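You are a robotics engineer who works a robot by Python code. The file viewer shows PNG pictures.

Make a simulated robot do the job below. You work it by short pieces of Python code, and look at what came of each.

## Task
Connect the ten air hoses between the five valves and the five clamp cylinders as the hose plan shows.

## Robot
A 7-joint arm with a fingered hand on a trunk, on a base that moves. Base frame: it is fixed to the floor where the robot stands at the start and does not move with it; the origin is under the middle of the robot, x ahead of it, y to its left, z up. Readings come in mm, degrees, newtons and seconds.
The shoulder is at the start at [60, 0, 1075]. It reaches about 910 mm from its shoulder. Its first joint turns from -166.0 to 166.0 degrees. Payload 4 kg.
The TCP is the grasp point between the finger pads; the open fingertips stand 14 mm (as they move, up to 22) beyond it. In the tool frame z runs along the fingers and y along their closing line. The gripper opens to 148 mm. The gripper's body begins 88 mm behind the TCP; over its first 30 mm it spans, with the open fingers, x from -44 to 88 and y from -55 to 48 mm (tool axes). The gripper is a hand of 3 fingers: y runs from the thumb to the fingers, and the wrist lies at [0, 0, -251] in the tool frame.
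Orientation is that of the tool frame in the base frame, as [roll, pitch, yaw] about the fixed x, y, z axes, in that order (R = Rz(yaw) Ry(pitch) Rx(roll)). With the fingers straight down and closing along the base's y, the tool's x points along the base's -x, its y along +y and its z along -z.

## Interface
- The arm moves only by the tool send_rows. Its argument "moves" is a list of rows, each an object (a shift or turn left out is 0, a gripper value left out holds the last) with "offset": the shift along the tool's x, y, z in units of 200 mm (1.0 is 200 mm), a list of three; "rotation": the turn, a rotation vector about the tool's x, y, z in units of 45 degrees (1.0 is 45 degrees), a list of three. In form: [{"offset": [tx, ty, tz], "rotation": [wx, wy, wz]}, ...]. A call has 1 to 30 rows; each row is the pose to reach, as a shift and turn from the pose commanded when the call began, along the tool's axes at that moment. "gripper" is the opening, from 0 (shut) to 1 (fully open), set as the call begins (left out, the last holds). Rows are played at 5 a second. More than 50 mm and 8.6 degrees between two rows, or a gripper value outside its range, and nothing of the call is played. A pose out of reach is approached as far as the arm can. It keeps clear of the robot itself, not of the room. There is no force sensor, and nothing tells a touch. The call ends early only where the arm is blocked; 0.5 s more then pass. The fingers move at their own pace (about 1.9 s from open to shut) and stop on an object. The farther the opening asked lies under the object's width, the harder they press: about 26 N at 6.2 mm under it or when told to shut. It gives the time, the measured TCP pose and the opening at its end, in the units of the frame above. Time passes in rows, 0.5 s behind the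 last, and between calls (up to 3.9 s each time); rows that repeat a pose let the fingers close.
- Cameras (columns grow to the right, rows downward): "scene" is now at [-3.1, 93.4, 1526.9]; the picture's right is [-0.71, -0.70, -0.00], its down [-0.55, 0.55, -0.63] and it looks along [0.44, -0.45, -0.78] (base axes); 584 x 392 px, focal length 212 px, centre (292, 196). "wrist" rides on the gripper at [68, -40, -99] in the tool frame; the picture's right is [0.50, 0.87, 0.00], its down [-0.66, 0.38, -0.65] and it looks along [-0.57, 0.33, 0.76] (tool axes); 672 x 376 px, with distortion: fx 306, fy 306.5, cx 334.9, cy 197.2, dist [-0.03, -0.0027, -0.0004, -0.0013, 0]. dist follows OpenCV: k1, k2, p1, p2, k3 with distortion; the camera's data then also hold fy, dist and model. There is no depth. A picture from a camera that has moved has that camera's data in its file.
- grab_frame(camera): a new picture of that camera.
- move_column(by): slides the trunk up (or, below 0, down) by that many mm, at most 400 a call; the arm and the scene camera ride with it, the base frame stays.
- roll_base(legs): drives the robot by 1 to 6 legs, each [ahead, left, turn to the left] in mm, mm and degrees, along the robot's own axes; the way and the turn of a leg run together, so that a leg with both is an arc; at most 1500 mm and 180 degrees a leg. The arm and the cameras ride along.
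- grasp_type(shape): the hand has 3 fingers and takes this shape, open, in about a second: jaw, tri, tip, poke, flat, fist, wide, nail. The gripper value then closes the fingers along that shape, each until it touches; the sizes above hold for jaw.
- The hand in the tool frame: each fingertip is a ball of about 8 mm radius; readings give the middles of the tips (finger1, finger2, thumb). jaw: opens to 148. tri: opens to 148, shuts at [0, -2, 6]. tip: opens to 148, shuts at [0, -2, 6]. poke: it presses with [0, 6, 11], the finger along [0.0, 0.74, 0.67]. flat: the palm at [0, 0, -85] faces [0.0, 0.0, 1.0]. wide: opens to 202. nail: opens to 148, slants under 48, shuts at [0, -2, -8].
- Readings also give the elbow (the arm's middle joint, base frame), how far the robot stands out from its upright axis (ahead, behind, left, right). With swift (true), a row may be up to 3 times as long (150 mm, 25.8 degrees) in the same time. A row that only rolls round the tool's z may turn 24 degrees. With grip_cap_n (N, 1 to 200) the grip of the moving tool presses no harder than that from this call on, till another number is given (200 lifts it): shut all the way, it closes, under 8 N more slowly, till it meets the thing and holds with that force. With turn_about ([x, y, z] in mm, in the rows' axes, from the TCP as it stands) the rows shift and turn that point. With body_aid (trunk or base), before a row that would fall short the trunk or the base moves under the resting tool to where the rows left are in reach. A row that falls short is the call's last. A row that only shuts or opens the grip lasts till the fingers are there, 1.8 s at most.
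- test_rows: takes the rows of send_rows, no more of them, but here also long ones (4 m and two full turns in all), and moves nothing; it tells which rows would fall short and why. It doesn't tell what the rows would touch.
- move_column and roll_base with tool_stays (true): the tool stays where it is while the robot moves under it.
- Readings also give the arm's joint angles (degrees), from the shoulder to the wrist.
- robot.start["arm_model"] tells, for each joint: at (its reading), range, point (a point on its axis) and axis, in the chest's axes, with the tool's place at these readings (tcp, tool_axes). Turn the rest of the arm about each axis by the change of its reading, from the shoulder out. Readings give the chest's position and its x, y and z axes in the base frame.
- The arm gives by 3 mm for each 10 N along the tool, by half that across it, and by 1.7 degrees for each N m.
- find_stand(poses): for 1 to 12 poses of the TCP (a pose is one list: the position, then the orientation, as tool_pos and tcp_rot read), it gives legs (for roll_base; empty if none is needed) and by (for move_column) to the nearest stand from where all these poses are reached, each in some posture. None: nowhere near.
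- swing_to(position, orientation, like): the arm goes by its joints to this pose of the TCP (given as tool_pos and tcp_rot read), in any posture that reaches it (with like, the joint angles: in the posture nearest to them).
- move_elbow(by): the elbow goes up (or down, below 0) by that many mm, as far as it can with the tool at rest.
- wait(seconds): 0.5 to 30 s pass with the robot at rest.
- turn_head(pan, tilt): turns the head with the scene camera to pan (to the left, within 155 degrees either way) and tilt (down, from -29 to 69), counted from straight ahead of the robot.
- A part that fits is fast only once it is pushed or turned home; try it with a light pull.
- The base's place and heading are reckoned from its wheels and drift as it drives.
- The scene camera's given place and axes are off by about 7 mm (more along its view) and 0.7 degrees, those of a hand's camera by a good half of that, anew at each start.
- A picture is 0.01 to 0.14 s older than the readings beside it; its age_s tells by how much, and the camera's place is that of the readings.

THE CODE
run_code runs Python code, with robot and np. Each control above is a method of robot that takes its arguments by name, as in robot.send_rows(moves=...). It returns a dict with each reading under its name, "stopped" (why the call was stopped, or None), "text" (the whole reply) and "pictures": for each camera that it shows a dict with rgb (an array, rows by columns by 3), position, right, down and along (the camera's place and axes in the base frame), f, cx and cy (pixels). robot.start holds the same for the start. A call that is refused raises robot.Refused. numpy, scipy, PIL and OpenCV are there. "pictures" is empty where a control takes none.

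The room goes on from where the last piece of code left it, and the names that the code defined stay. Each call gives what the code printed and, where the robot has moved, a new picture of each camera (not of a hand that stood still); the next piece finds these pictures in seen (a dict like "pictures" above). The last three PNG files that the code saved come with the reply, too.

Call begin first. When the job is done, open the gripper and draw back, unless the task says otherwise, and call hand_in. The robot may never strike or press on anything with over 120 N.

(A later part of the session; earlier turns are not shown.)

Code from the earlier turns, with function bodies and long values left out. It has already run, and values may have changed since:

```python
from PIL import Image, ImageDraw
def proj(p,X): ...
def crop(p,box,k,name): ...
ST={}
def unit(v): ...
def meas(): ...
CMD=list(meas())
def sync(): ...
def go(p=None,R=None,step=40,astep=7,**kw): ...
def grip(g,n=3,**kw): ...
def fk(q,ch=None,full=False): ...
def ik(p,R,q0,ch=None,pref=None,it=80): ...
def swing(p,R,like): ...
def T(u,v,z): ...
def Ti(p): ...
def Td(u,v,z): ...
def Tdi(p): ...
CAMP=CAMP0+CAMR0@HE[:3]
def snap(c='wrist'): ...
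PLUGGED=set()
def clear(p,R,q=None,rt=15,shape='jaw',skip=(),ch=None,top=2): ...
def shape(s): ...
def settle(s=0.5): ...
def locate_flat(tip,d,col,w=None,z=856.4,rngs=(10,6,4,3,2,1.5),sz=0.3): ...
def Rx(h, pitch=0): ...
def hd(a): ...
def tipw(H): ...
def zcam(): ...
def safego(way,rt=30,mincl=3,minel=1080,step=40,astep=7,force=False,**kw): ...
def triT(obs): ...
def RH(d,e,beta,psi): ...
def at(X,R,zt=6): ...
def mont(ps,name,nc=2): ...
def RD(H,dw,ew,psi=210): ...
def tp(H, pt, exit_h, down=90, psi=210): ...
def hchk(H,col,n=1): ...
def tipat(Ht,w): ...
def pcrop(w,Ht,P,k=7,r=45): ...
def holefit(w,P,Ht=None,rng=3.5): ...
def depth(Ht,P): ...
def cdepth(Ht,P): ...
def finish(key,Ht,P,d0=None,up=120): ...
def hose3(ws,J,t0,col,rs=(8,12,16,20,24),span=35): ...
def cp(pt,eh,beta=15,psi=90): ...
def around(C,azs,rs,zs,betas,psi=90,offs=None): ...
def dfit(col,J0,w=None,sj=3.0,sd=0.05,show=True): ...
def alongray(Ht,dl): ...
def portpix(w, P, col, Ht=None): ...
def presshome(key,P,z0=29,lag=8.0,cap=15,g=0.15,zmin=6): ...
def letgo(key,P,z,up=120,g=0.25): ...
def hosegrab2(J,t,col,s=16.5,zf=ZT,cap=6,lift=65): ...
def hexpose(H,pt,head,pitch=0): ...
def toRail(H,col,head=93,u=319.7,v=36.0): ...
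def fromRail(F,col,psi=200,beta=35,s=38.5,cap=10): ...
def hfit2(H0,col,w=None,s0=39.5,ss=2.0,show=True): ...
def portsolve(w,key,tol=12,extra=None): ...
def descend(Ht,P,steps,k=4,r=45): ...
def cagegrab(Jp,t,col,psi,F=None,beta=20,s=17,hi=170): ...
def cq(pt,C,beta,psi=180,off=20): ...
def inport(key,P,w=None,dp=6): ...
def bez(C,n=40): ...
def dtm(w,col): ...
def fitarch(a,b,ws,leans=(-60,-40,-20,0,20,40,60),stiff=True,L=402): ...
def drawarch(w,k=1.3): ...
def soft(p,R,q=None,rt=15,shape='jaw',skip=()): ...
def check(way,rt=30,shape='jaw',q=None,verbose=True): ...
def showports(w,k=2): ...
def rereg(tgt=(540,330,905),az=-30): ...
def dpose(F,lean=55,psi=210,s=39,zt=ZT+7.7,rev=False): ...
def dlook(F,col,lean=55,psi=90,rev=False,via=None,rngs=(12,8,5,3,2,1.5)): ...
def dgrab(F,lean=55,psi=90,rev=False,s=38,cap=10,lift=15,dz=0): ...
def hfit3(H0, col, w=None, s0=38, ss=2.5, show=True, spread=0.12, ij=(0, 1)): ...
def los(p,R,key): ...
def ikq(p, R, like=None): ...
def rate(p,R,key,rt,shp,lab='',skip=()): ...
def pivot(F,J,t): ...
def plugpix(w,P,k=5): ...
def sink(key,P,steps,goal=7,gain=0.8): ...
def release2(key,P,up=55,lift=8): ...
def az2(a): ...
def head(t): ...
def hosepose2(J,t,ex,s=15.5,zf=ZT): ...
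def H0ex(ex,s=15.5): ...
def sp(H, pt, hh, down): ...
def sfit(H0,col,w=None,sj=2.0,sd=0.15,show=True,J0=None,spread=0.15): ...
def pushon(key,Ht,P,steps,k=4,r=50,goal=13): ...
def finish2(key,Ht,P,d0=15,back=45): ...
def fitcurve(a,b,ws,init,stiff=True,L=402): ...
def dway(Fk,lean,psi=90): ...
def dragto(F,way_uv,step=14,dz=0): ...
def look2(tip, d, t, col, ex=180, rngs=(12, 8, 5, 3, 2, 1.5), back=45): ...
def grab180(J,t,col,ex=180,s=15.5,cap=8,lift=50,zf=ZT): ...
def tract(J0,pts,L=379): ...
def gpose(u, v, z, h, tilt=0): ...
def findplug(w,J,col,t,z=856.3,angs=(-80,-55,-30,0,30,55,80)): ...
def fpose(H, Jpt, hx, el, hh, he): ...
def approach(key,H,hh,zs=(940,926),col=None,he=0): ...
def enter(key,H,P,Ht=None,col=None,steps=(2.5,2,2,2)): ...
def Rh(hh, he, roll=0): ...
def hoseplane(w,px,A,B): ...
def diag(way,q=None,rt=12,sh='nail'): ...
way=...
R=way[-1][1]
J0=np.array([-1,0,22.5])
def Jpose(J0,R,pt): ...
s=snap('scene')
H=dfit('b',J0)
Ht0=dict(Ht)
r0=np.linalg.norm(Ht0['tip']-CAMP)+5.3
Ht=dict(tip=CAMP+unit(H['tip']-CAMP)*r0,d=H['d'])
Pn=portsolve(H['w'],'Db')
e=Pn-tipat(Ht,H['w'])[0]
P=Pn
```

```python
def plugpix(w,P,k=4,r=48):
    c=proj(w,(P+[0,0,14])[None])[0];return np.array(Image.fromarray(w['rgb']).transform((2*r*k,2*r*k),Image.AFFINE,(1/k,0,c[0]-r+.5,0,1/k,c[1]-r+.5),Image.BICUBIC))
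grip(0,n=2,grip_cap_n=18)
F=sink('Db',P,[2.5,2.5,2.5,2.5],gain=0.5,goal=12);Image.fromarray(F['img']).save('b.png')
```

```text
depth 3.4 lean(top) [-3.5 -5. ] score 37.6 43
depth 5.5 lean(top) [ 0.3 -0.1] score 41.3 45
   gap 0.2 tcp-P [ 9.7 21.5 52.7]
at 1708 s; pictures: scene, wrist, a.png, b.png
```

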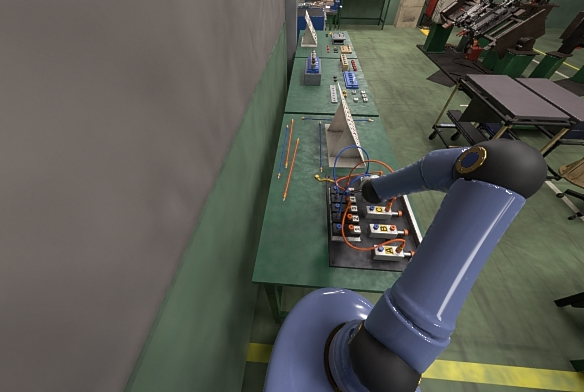

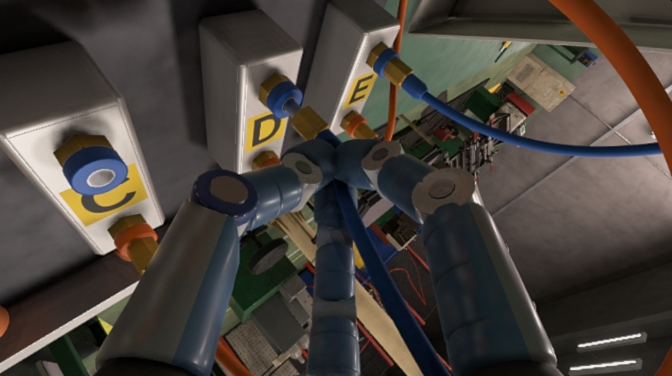

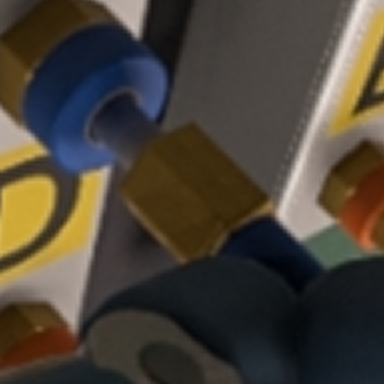

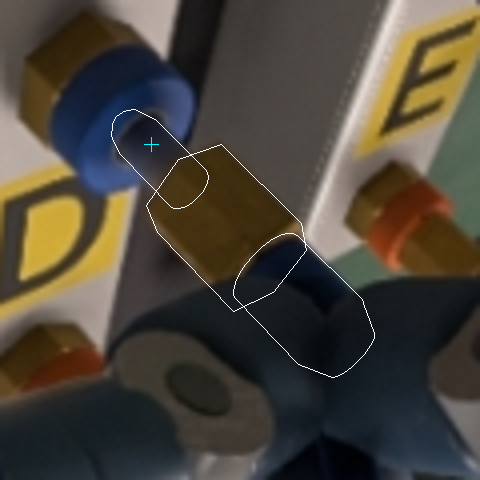

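```python
def sink(key,P,steps,goal=7,gain=0.8,mingap=1.5):
    ims=[];F=inport(key,P,dp=5)
    for dz in steps:
        e=F['d']*[1,1,0]*44*gain;n=np.linalg.norm(e);e=e*min(1,2.0/max(n,1e-6))
        go(CMD[0]+e-[0,0,dz],step=1.5);w=snap();F=inport(key,P,w,dp=max(4,min(12,F['depth'])));print('   gap',ST['finger_gap'],'tcp-P',Tdi(meas()[0]-P),'lag',Tdi(meas()[0]-CMD[0]));ims.append(plugpix(w,P))
        if F['depth']>goal or ST['finger_gap']<mingap or np.linalg.norm(F['d'][:2])>0.2: break
    mont(ims,'a.png',min(4,len(ims)));return F
F=sink('Db',P,[2.5,2.5,2.5,2.5],gain=0.5,goal=12,mingap=-1);Image.fromarray(F['img']).save('b.png')
```

```text
depth 5.3 lean(top) [0.9 0.8] score 40.6 46
depth 5.1 lean(top) [-2.4 -2.6] score 39.6 43
   gap 0.2 tcp-P [11.  19.9 51.4] lag [ 0.4 -0.9  1.6]
depth 5.8 lean(top) [ 0.5 -2.9] score 35.6 41
   gap 0.2 tcp-P [11.1 21.7 48.6] lag [-0.4 -0.   1.3]
depth 8.4 lean(top) [-1.6 -0.8] score 37.0 41
   gap 0.2 tcp-P [ 9.  22.8 46.9] lag [-2.3 -0.1  2.1]
depth 9.5 lean(top) [-2.6 -1.8] score 33.2 37
   gap 0.2 tcp-P [10.3 24.1 45.2] lag [-1.7  0.9  2.9]
at 1711 s; pictures: scene, wrist, a.png, b.png
```

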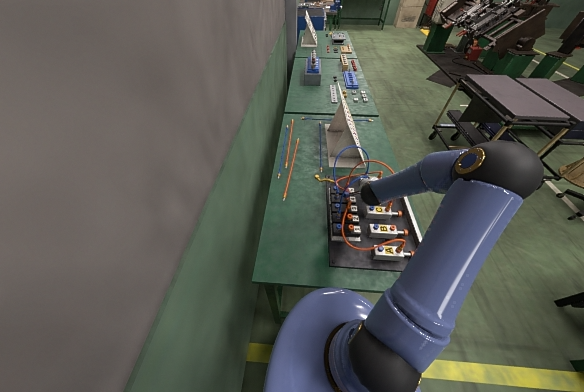

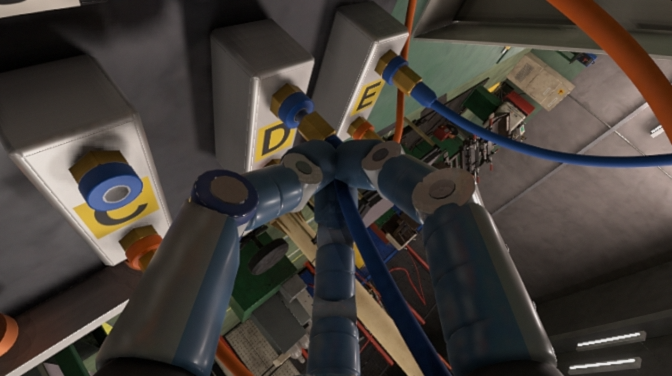

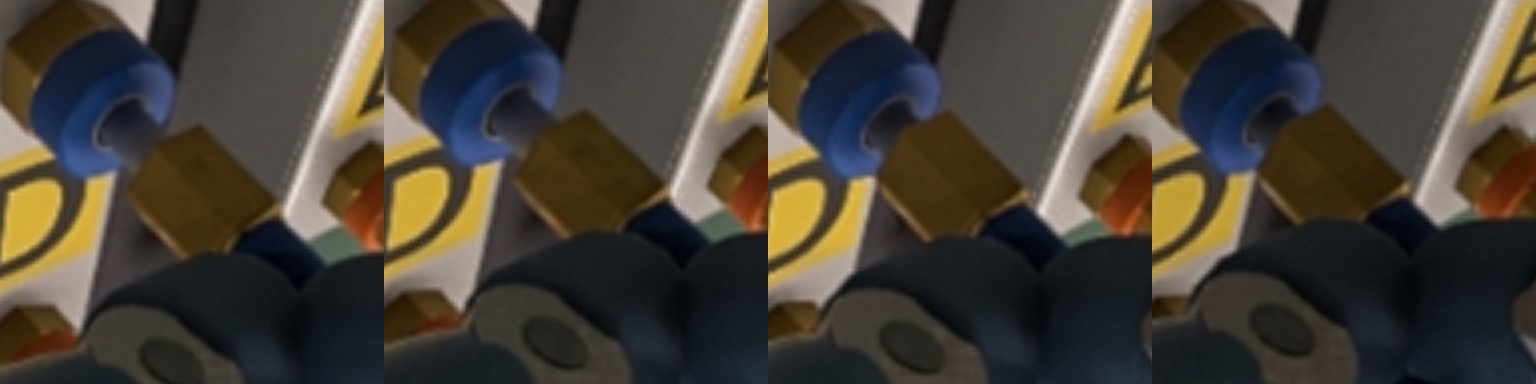

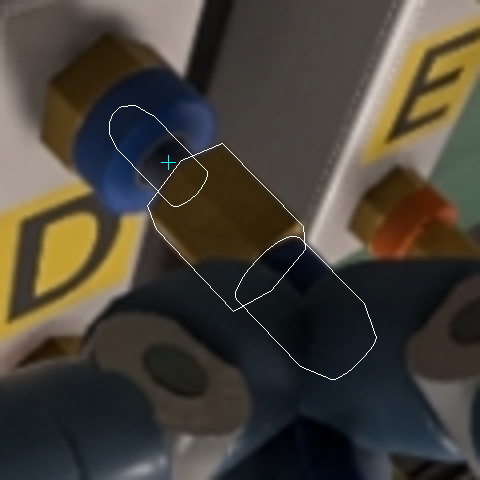

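```python
print(clear(CMD[0]-[0,0,12],CMD[1],None,10,'jaw',skip=('Db',),top=3),soft(CMD[0]-[0,0,12],CMD[1],None,10,'jaw'))
F=sink('Db',P,[2.5,2.5,2.5,2],gain=0.2,goal=16,mingap=-1);Image.fromarray(F['img']).save('b.png')
```

```text
[(14.8, '3o', 40), (19.2, 'Cb', 31), (24.7, '2b', 40)] [(19, 'Ao3o', 40), (34, 'Co5o', 21), (49, 'Eb4b', 40)]
depth 8.8 lean(top) [1.1 2.2] score 30.2 34
depth 8.9 lean(top) [-2.8 -2.6] score 31.2 33
   gap 0.2 tcp-P [10.9 23.3 42.2] lag [-0.9  0.5  2.4]
depth 9.7 lean(top) [-5.9 -4. ] score 27.3 34
   gap 0.2 tcp-P [10.4 23.5 40. ] lag [-1.8  0.2  2.7]
depth 10.2 lean(top) [-2.5 -3.4] score 29.1 32
   gap 0.2 tcp-P [12.8 23.5 37.5] lag [-0.3 -0.4  2.7]
depth 8.0 lean(top) [1.9 1.4] score 24.1 26
   gap 0.2 tcp-P [12.9 24.9 36.3] lag [-0.7  0.5  3.5]
at 1714 s; pictures: scene, wrist, a.png, b.png
```

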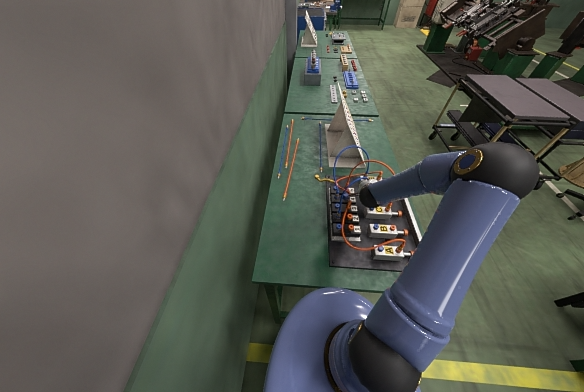

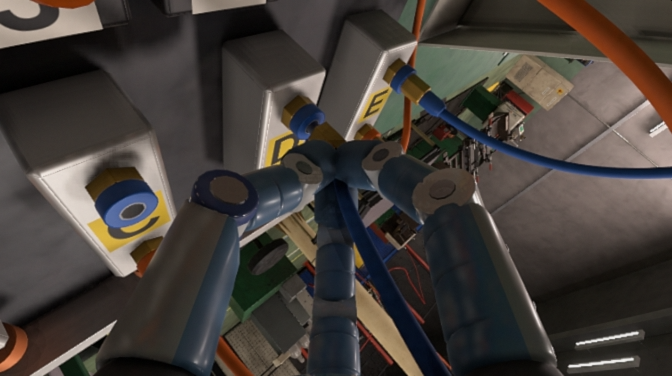

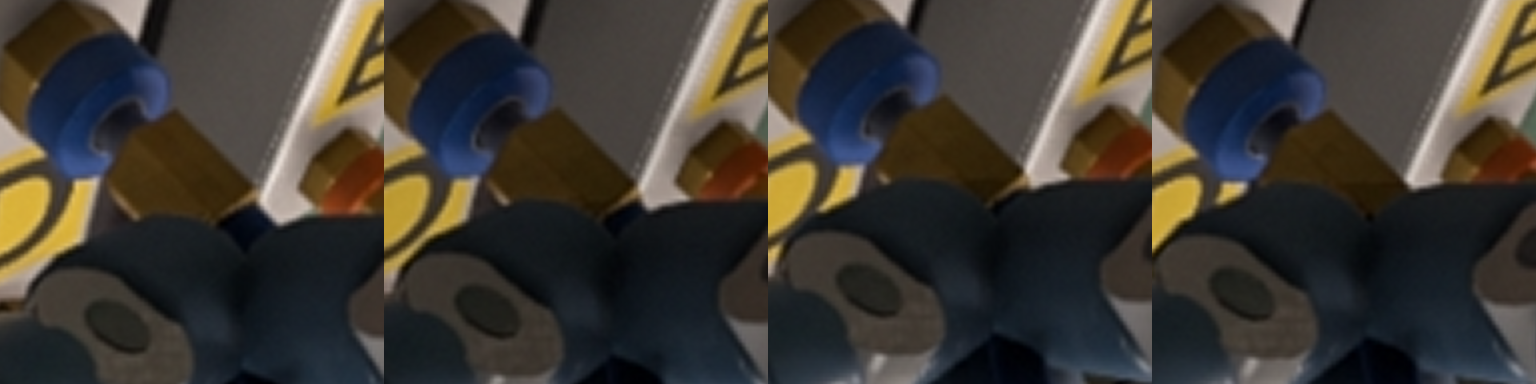

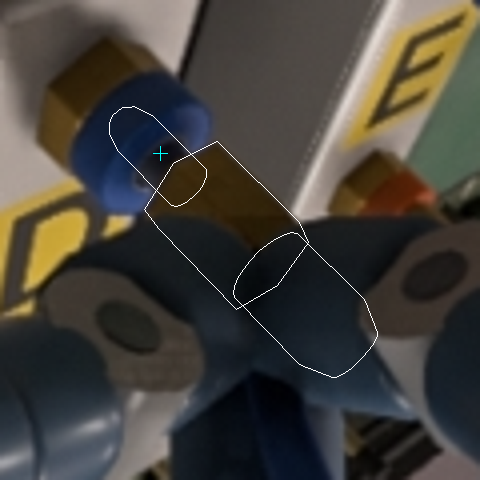

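```python
piv=P+[0,0,34.5];pt=np.array([-1.5,0,25.5])
def pivpose(beta,eh=250): R=cp((0,0,0),eh,beta)[1];return (piv-R@pt,R)
print(Tdi(pivpose(50)[0]-P))
go(*pivpose(50),step=3);grip(0,n=2,grip_cap_n=3)
way=[pivpose(b) for b in (44,38,32,26)];diag(way,rt=10,sh='jaw')
safego(way,10,step=3,astep=2.5);settle(1);w=snap();print(ST['joint angles'])
Pn=portsolve(w,'Db');F=inport('Db',P,w,dp=9);Image.fromarray(F['img']).save('b.png');s=snap('scene');crop(s,(260,120,460,300),4.5,'a.png')
```

```text
[ 8.1 17.8 50.9]
[487. 170. 968.] wr [ 546.  334. 1148.] [30, 37, 25, 113, 54, -22, -55] err 0 (34.9, 'Db', 24) [(22, 'Co5o', 23), (47, 'Ao3o', 40)]
[486. 168. 969.] wr [ 539.  313. 1167.] [19, 35, 11, 108, 86, -11, -82] err 0 (36.8, 'Db', 24) [(9, 'Co5o', 36), (60, 'Ao3o', 40)]
[485. 166. 971.] wr [ 531.  291. 1184.] [28, 38, 23, 102, 117, -20, -117] err 0 (38.6, 'Db', 24) [(-6, 'Co5o', 36), (66, 'Eb4b', 40)]
[484. 164. 972.] wr [ 522.  267. 1198.] [34, 42, 33, 96, 127, -30, -131] err 0 (40.3, 'Db', 24) [(-20, 'Co5o', 36), (69, 'Eb4b', 40)]
err 0 marg 32(q4) q [34, 42, 33, 96, 127, -30, -131] clear (33.8, 'Db', 24) at 0/8 soft (-20, 'Co5o', 36) elb 1377
[35.6, 42.1, 34.3, 95.9, 125.5, -30.7, -130.0]
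solve n 1 False d [-3.  -1.2  0.1] rot [ 0. -0.  0.] rms 0.0
depth 9.8 lean(top) [ 3.6 -0.6] score 38.4 43
at 1720 s; pictures: scene, wrist, b.png, a.png
```

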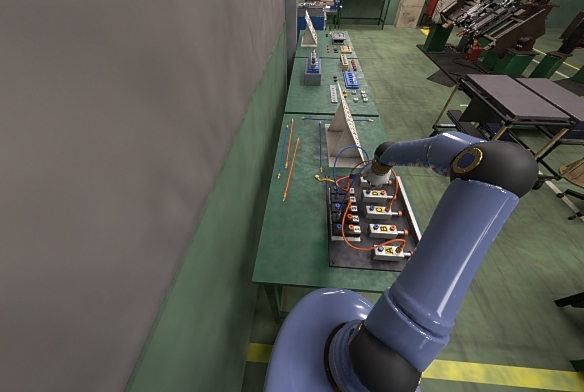

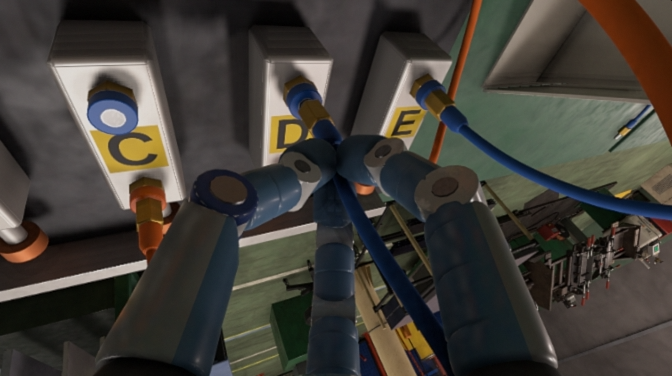

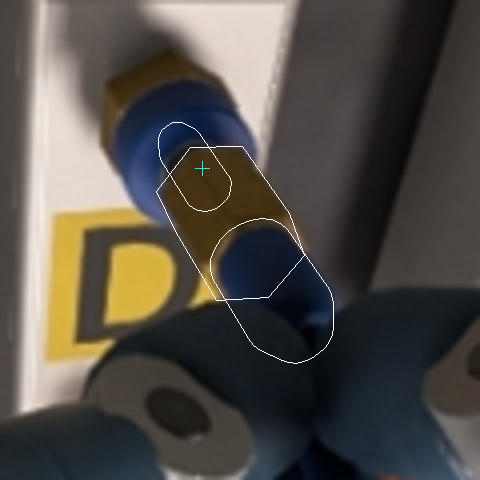

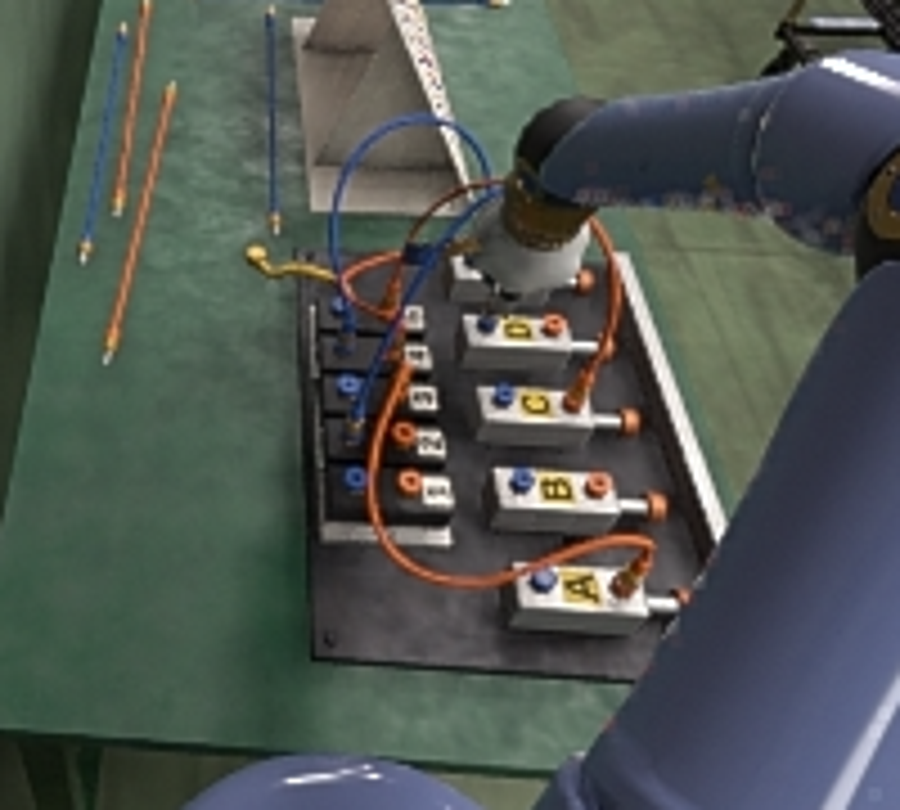

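```python
z=presshome('Db',P,z0=30,g=0.13)
```

```text
[(24.6, 'cylD', 24), (38.2, 'Do', 12)] [(28.1, 'cylD', 24), (38.2, 'Do', 12)]
(11.7, [[10.3, 6.0, 5.0], [-9.6, 3.7, 5.3], [0.3, -14.1, 5.4]])
cmd 27.0 meas 29.5 lat [1.3 2.1] gap 12.1
cmd 24.0 meas 28.6 lat [1.8 1.5] gap 12.2
cmd 21.0 meas 27.1 lat [0.9 2.3] gap 12.6
cmd 18.0 meas 22.8 lat [0.5 3. ] gap 13.3
cmd 15.0 meas 23.1 lat [0.3 1.8] gap 13.1
at 1728 s; pictures: scene, wrist, a.png
```

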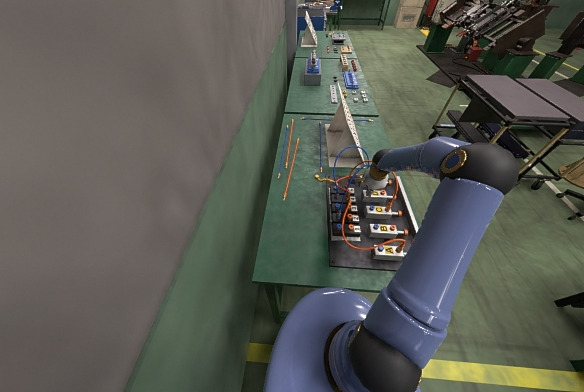

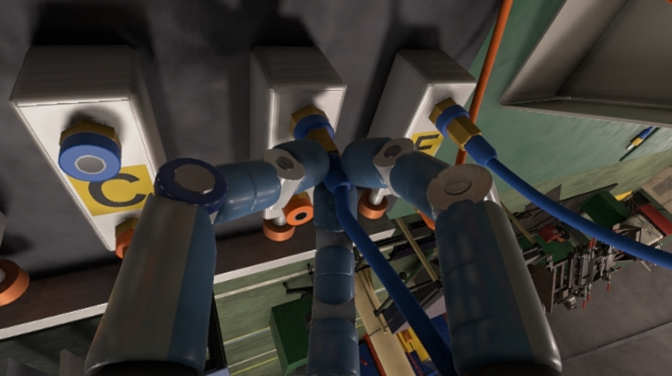

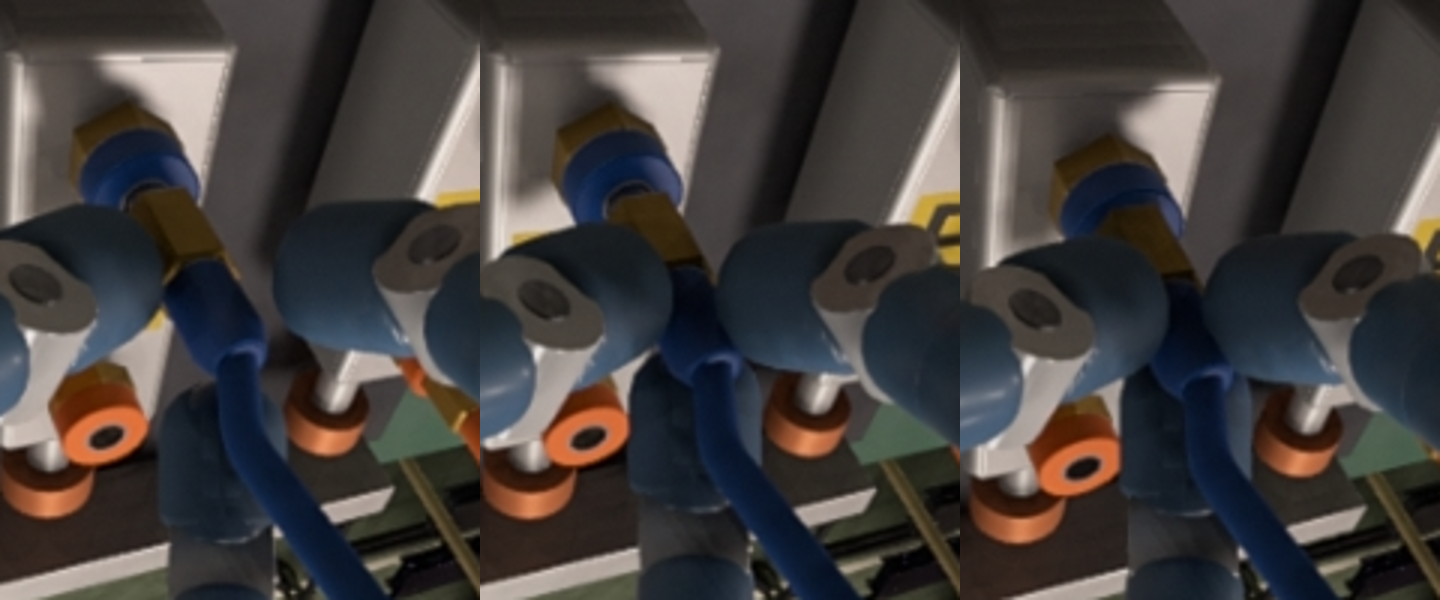

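```python
def pulltest(key,P,z):
    R=CMD[1];f=lambda z:at(P+[0,0,z],R)[0]
    for dz in (0.5,5,0.5):
        go(f(z+dz),R,step=2);print('pull cmd %.1f meas %.1f'%(z+dz,(meas()[0]+meas()[1]@[0,0,6]-P)[2]),'gap',ST['finger_gap'])
    PLUGGED.add(key)
pulltest('Db',P,z);grip(0.2,n=4)
go(CMD[0]+Td(6,18,16),step=6);settle();w=snap();F=inport('Db',P,w,dp=13);Image.fromarray(F['img']).save('b.png')
way=[cp((492,215,985),252,36),cp((495,290,1000),258,32),cp((500,380,1030),262,8)];diag(way,rt=22,sh='jaw')
safego(way,22,step=12,astep=4);settle();print(ST['joint angles']);s=snap('scene');crop(s,(260,120,460,300),4.5,'a.png')
```

```text
pull cmd 23.6 meas 23.8 gap 11.5
pull cmd 28.1 meas 24.7 gap 11.3
pull cmd 23.6 meas 24.6 gap 11.0
depth 15.1 lean(top) [-3.9 -3.3] score 33.8 40
[493. 218. 990.] wr [ 539.  359. 1193.] [15, 26, 5, 118, 93, -6, -89] err 0 (50.5, 'Cb', 24) [(7, 'Co5o', 19), (69, 'Ao3o', 29)]
[ 496.  293. 1005.] wr [ 523.  423. 1218.] [43, 17, 30, 129, 118, -7, -124] err 0 (69.0, 'Bb', 24) [(52, 'Co5o', 17), (78, 'Ao3o', 31)]
[ 500.  381. 1036.] wr [ 505.  415. 1284.] [79, 21, 70, 123, 152, -45, -164] err 0 (101.5, 'Ao', 12) [(66, 'Ao3o', 24), (123, 'Co5o', 19)]
err 0 marg 8(q7) q [79, 21, 70, 123, 152, -45, -164] clear (19.7, 'Db', 0) at 0/12 soft (7, 'Co5o', 19) elb 1399
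STOPPED: stopped in row 12: the arm was blocked; the commanded pose is now the measured one
off by 117.75760522357137 27.26123496759733
t: 1738.2
tool_pos: [552.2, 100.9, 1005.6]
tcp_rot: [146.3, 5.4, -35.7]
finger_gap: 29.8
shape: jaw
fingertips: [[20.5, 11.2, 5.9], [-19.7, 10.6, 6.1], [0.1, -22.8, 5.6]]
joint angles: [26.5, 19.6, 15.4, 125.2, 99.3, -11.4, -101.5]
elbow: [745.7, 402.8, 1451.8]
joints allow a turn about the tool's z of: [330.0, -70.0]
trunk travel left (down, up): [-582.0, 8.0]
robot x, y, heading: [859.3, 567.8, -109.0]
stands out: [578.0, 327.0, 333.0, 296.0]
chest position: [859.7, 566.3, 1148.3]
chest axes: [[-0.3269, -0.945, -0.0015], [0.945, -0.3269, 0.0006], [-0.0011, -0.0012, 1.0]]
head pan, tilt: [4.9, 50.0]
stopped in row 12: the arm was blocked; the commanded pose is now the measured one
Traceback (most recent call last):
  File "code261", line 9, in <module>
    safego(way,22,step=12,astep=4);settle();print(ST['joint angles']);s=snap('scene');crop(s,(260,120,460,300),4.5,'a.png')
    ~~~~~~^^^^^^^^^^^^^^^^^^^^^^^^
  File "code80", line 14, in safego
    if not ok: raise RuntimeError('move failed')
               ^^^^^^^^^^^^^^^^^^^^^^^^^^^^^^^^^
RuntimeError: move failed
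at 1738 s; pictures: scene, wrist, b.png
```

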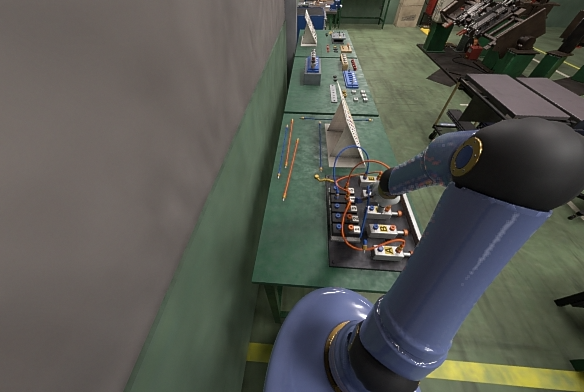

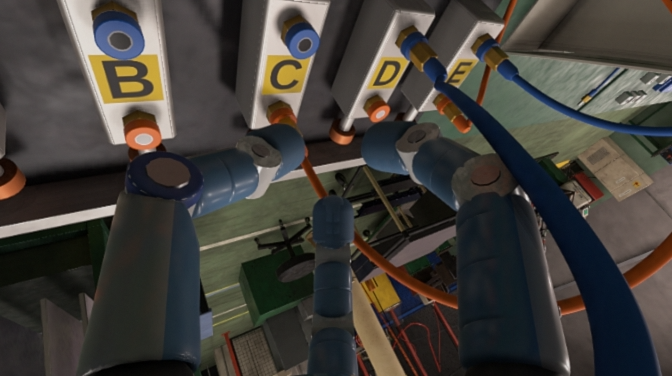

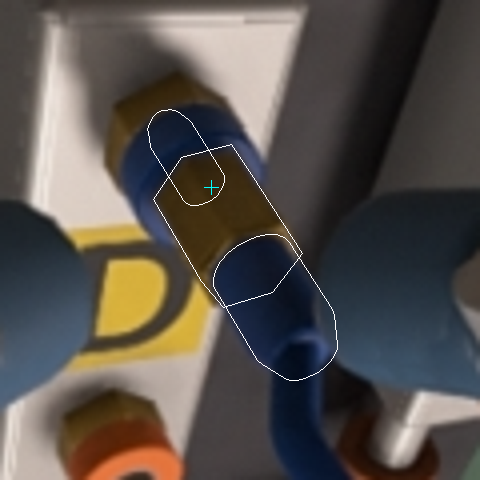

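```python
sync();s=snap('scene');w=snap();crop(s,(310,140,430,270),8,'a.png');Image.fromarray(w['rgb']).resize((1344,752),Image.LANCZOS).save('b.png');print(Ti(CMD[0]),Ti(np.array(w['position'])),Tdi(CMD[1][:,2]))
```

```text
[ 477.3  269.6 1004.7] [ 573.8  334.3 1062. ] [-0.2 -0.5 -0.8]
at 1742 s; pictures: a.png, b.png
```

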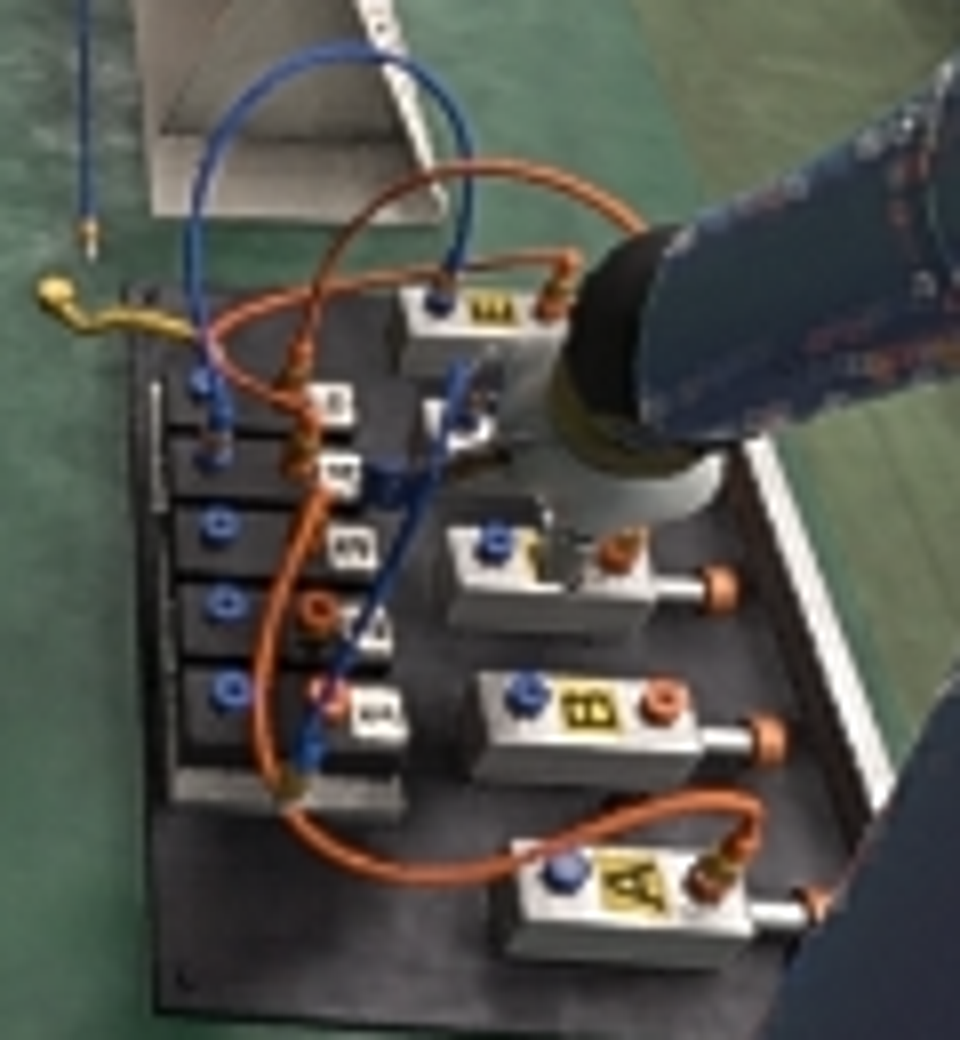

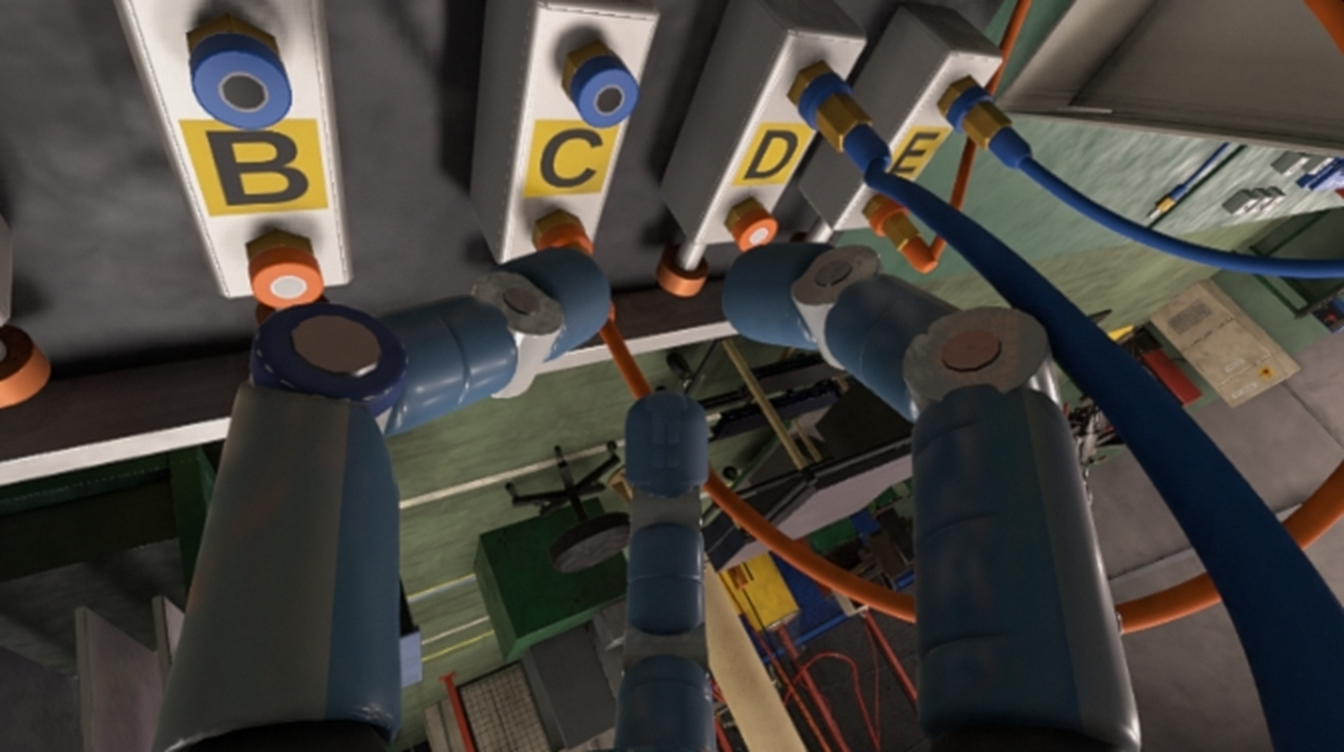

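```python
PLUGGED.discard('2b')
way=[cp((540,320,1005),252,22),cp((620,370,995),252,8)];diag(way,rt=22,sh='jaw')
safego(way,22,step=7,astep=2.5);settle(1);s=snap('scene');crop(s,(270,140,430,290),6,'a.png');print(ST['joint angles'])
```

```text
[ 541.  322. 1011.] wr [ 570.  412. 1243.] [43, 15, 39, 128, 142, -22, -136] err 0 (73.8, '3o', 0) [(79, 'Ao3o', 0), (98, 'Co5o', 19)]
[ 620.  371. 1001.] wr [ 631.  404. 1249.] [40, 17, 47, 127, 154, -37, -136] err 0 (74.1, '1b', 0) [(79, 'Ao3o', 24), (157, 'Eb4b', 0)]
err 0 marg 10(q5) q [40, 17, 47, 127, 154, -37, -136] clear (70.5, '3o', 0) at 2/8 soft - elb 1458
[48.7, 19.2, 56.8, 127.2, 149.2, -37.8, -133.2]
at 1753 s; pictures: scene, wrist, a.png
```

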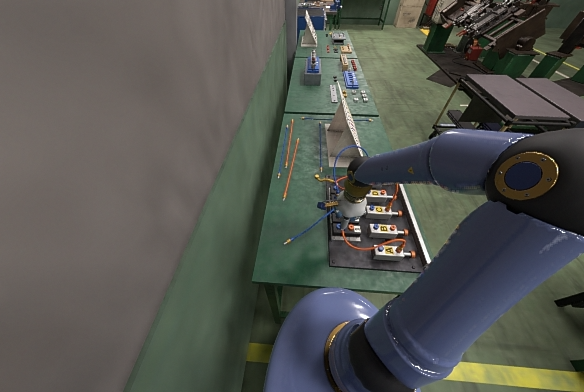

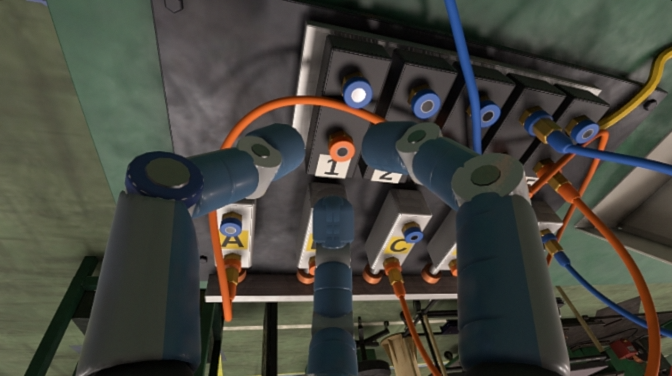

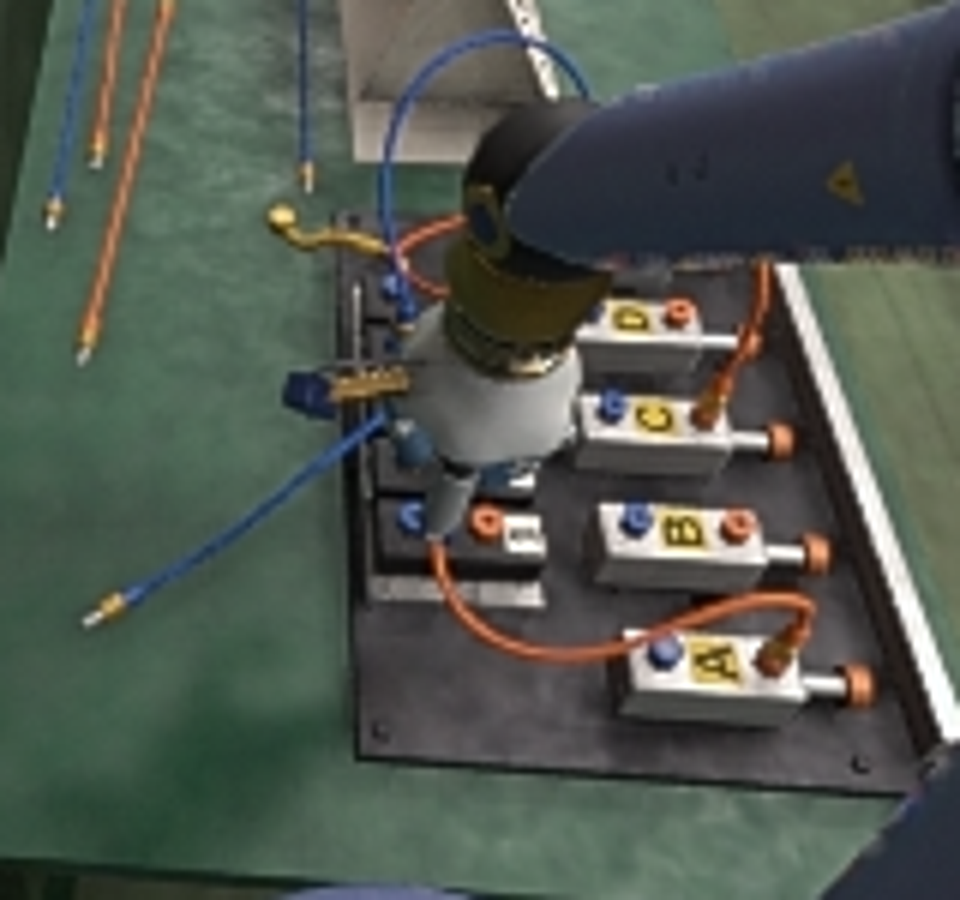

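```python
def reposture(pt=(720,360,1160),a=-20,like=(-12,10,0,100,0,70,35)):
    R=Rx(hd(a));q0=np.array(ST['joint angles']);q1,e,_=ik(T(*pt),R,np.array(like,float),None,it=100);print(q0,q1.round(),round(e,1));worst=1e9
    for f_ in np.linspace(0,1,13):
        q=q0+(q1-q0)*f_;p,R_=fk(q)[:2];c=clear(p,R_,q,24,'jaw',top=1)[0];s_=soft(p,R_,q,24)[0];worst=min(worst,c[0],s_[0])
        if f_ in (0.25,0.5,0.75): print(Ti(p).round(),c,s_)
    print('worst',worst)
    if worst>25: swing(T(*pt),R,q1)
    else: raise RuntimeError('swing unsafe')
safego([(T(660,380,1160),CMD[1])],22,step=20)
reposture((740,380,1160),-120,(-20,10,0,100,0,70,130))
```

```text
err 0 marg 1(q5) q [87, 11, 104, 112, 163, -65, -139] clear (97.3, '1b', 0) at 0/7 soft - elb 1465
[  76.7   28.   106.   112.5  146.1  -72.4 -123. ] [-20.   6.  -2. 102.   0.  72. 138.] 0.0
[ 696.  196. 1190.] (175.6, 'wall', 40) (152, 'Eb4b', 12)
[ 835.  168. 1232.] (98.1, 'wall', 31) (223, 'Eb4b', 19)
[ 885.  275. 1181.] (57.2, 'wall', 31) (280, 'Eb4b', 7)
worst 53.5
Traceback (most recent call last):
  File "code264", line 10, in <module>
    reposture((740,380,1160),-120,(-20,10,0,100,0,70,130))
    ~~~~~~~~~^^^^^^^^^^^^^^^^^^^^^^^^^^^^^^^^^^^^^^^^^^^^^
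  File "code264", line 7, in reposture
    if worst>25: swing(T(*pt),R,q1)
                 ~~~~~^^^^^^^^^^^^^
  File "code10", line 6, in swing
    r=upd(robot.swing_to(position=np.array(p).tolist(),orientation=rpy(R).tolist(),like=list(map(float,like))));CMD[0],CMD[1]=np.array(p,float),R.copy()
          ~~~~~~~~~~~~~~^^^^^^^^^^^^^^^^^^^^^^^^^^^^^^^^^^^^^^^^^^^^^^^^^^^^^^^^^^^^^^^^^^^^^^^^^^^^^^^^^^^^^^
Refused: it found no way there; nothing moved
at 1755 s; pictures: scene, wrist
```

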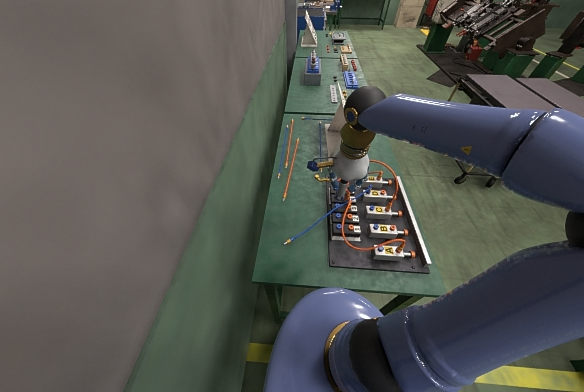

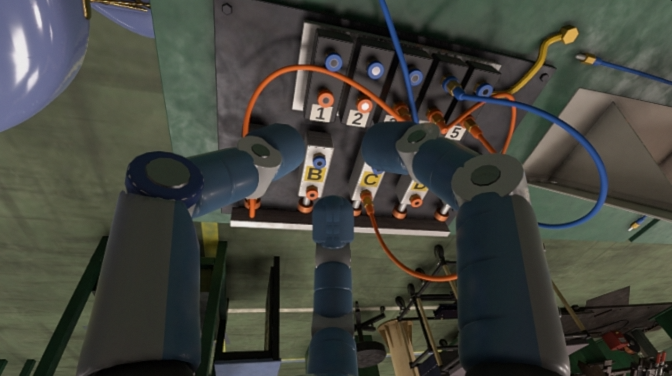

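```python
def jswing(qs,do=True):
    q0=np.array(ST['joint angles'],float)
    for q1 in qs:
        q1=np.array(q1,float);worst=1e9;pa,pb=fk(q0)[0],fk(q1)[0];dev=0
        for f_ in np.linspace(0,1,13):
            q=q0+(q1-q0)*f_;p,R_=fk(q)[:2];worst=min(worst,clear(p,R_,q,30,'jaw',top=1)[0][0],soft(p,R_,q,30)[0][0]);dev=max(dev,np.linalg.norm(p-(pa+(pb-pa)*f_)))
        print(q1,Ti(pb).round(),'worst',worst,'dev %.0f'%dev)
        if worst<30: raise RuntimeError('unsafe')
        if do: swing(pb,fk(q1)[1],q1);q0=np.array(ST['joint angles'],float)
        else: q0=q1
qs=[(20,10,25,115,146,-35,-123),(0,10,5,120,140,-6,-120),(0,10,5,120,0,8,20),(-15,10,0,110,0,50,30)]
jswing(qs,False);jswing(qs)
```

```text
[  20.   10.   25.  115.  146.  -35. -123.] [ 579.  267. 1103.] worst 88 dev 53
[   0.   10.    5.  120.  140.   -6. -120.] [ 647.  209. 1116.] worst 74 dev 7
[  0.  10.   5. 120.   0.   8.  20.] [ 663.  221. 1106.] worst 85 dev 29
[-15.  10.   0. 110.   0.  50.  30.] [ 729.  331. 1095.] worst 97 dev 13
[  20.   10.   25.  115.  146.  -35. -123.] [ 579.  267. 1103.] worst 88 dev 53
pos [645.7, 66.2, 1103.8] rot [151.3, -0.6, -47.7] q [22.6, 10.1, 27.8, 114.9, 145.6, -35.7, -122.7] elb [794.2, 432.9, 1471.5] gap 29.8 chest [861.3, 568.9, 1147.2] t 1757.7
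[   0.   10.    5.  120.  140.   -6. -120.] [ 647.  209. 1116.] worst 74 dev 8
pos [693.4, -10.1, 1117.8] rot [135.7, -12.3, -31.2] q [0.3, 9.8, 5.5, 120.3, 136.4, -6.1, -116.3] elb [813.9, 422.1, 1473.3] gap 29.8 chest [861.3, 568.8, 1147.4] t 1758.9
[  0.  10.   5. 120.   0.   8.  20.] [ 663.  221. 1106.] worst 87 dev 29
pos [712.1, -6.1, 1108.1] rot [139.9, -14.2, -29.1] q [-3.0, 9.8, 1.5, 120.2, 6.4, 7.9, 13.6] elb [819.2, 422.3, 1474.4] gap 29.8 chest [861.3, 568.9, 1147.4] t 1762.0
[-15.  10.   0. 110.   0.  50.  30.] [ 730.  331. 1095.] worst 97 dev 15
pos [810.2, 75.7, 1096.8] rot [171.0, -5.0, -33.8] q [-12.7, 9.7, 2.6, 110.5, -0.8, 49.5, 30.8] elb [832.1, 418.0, 1473.2] gap 29.8 chest [861.4, 568.9, 1147.8] t 1763.3
at 1763 s; pictures: scene, wrist
```

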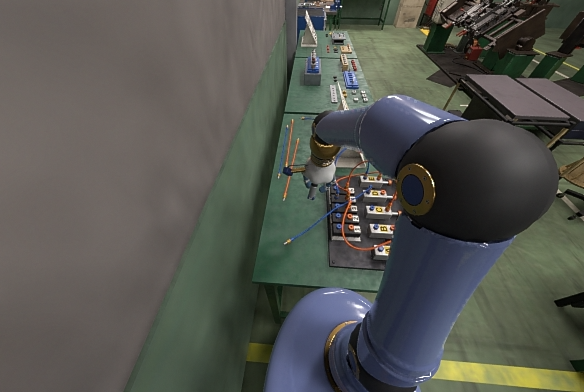

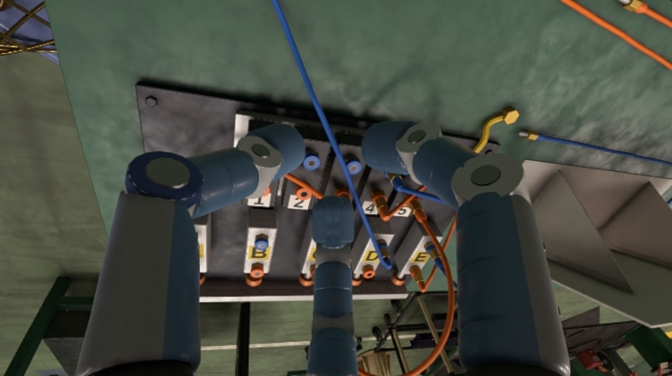

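```python
Fk=dict(tip=T(850,187,856.4),d=hd(85));p,R=dpose(Fk,26,210,rev=True)
safego([(T(800,300,1000),Rx(hd(-60))),(p+[0,0,32]+55*Fk['d'],R)],22,step=25,gripper=0.15);settle();w=snap()
F1=locate_flat(Fk['tip'],Fk['d'],'o',w=w,z=856.4,rngs=(12,8,5,3,2,1.5),sz=0.5);Image.fromarray(F1['img']).save('b.png');print(ST['joint angles'])
```

```text
err 0 marg 38(q4) q [-41, 49, -18, 93, -7, 18, 103] clear (23.9, 'wall', 40) at 16/17 soft - elb 1344
plug [849.3 188.1 855. ] [ 9.3 99.6  0.1] score 55.7 68
[-41.6, 48.6, -18.1, 93.4, -5.3, 18.4, 101.8]
at 1767 s; pictures: scene, wrist, b.png
```

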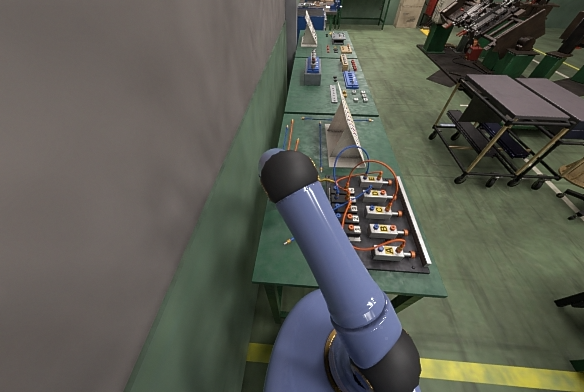

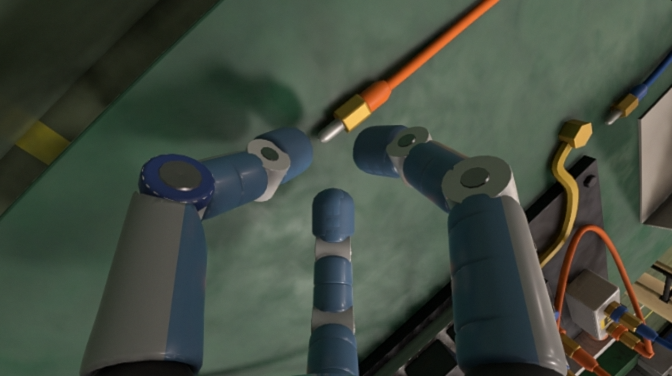

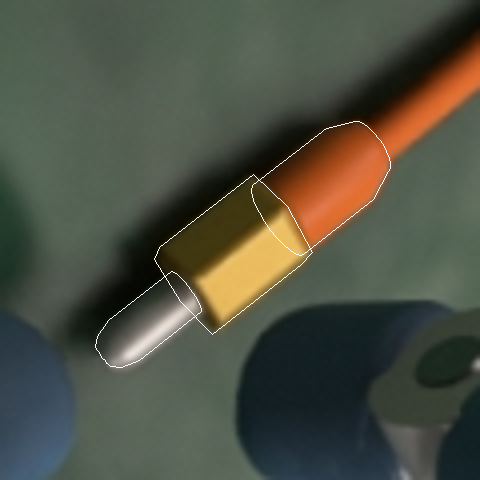

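```python
p,R=dpose(F1,30,210,s=38,rev=True);go(p+[0,0,25],R,step=15);w2=dgrab(F1,30,210,rev=True,s=38,cap=8,lift=3,dz=0.5)
ws=dragto(F1,[(846,225),(835,298)],step=12)
go(CMD[0]-[0,0,1.5],step=2);grip(0.15,n=4);go(CMD[0]+[0,0,30],step=8)
safego([(T(830,270,930),Rx(hd(-92)))],20,step=20);shape('nail');grip(0.16,n=3)
F,J,t=look2(T(835,296,856.4),hd(88),hd(88),'o');Image.fromarray(F['img']).save('b.png')
```

```text
lag [-0.9  0.4  2.3] [[16.2, 9.0, 6.4], [-16.6, 9.2, 5.9], [0.1, -19.0, 5.4]]
(6.7, [[3.5, 1.1, 3.6], [-10.0, 7.3, 5.1], [0.1, -10.8, 4.8]])
lag [-0.2  1.3  2. ]
6.0 [[3.5, 1.1, 3.6], [-8.3, 7.3, 4.2], [0.4, -10.2, 4.7]]
err 0 marg 54(q4) q [-44, 54, -22, 93, -5, 11, 104] clear (2.0, 'table', 12) at 0/2 soft - elb 1310
6.0 [[3.5, 1.1, 3.6], [-8.3, 7.3, 4.2], [0.4, -10.2, 4.7]]
err 0 marg 37(q4) q [-53, 48, -27, 110, -3, 2, 107] clear (2.0, 'table', 12) at 0/3 soft - elb 1330
5.0 [[3.5, 1.1, 3.6], [-8.3, 7.3, 4.2], [0.4, -10.2, 4.7]]
err 0 marg 39(q4) q [-33, 45, -14, 87, 13, 50, 107] clear (33.0, 'table', 12) at 0/8 soft - elb 1363
err 0 marg 52(q4) q [-34, 46, -14, 95, 15, 40, 105] clear (30.9, 'table', 0) at 2/3 soft - elb 1356
plug [833.6 297.3 856.9] [ 5.7 99.8  3.6] score 105.5 129
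hose dir change -6.0 width 7
J [831.  251.5 855.2] t [13.9 99.   0. ]
at 1789 s; pictures: scene, wrist, a.png, b.png
```

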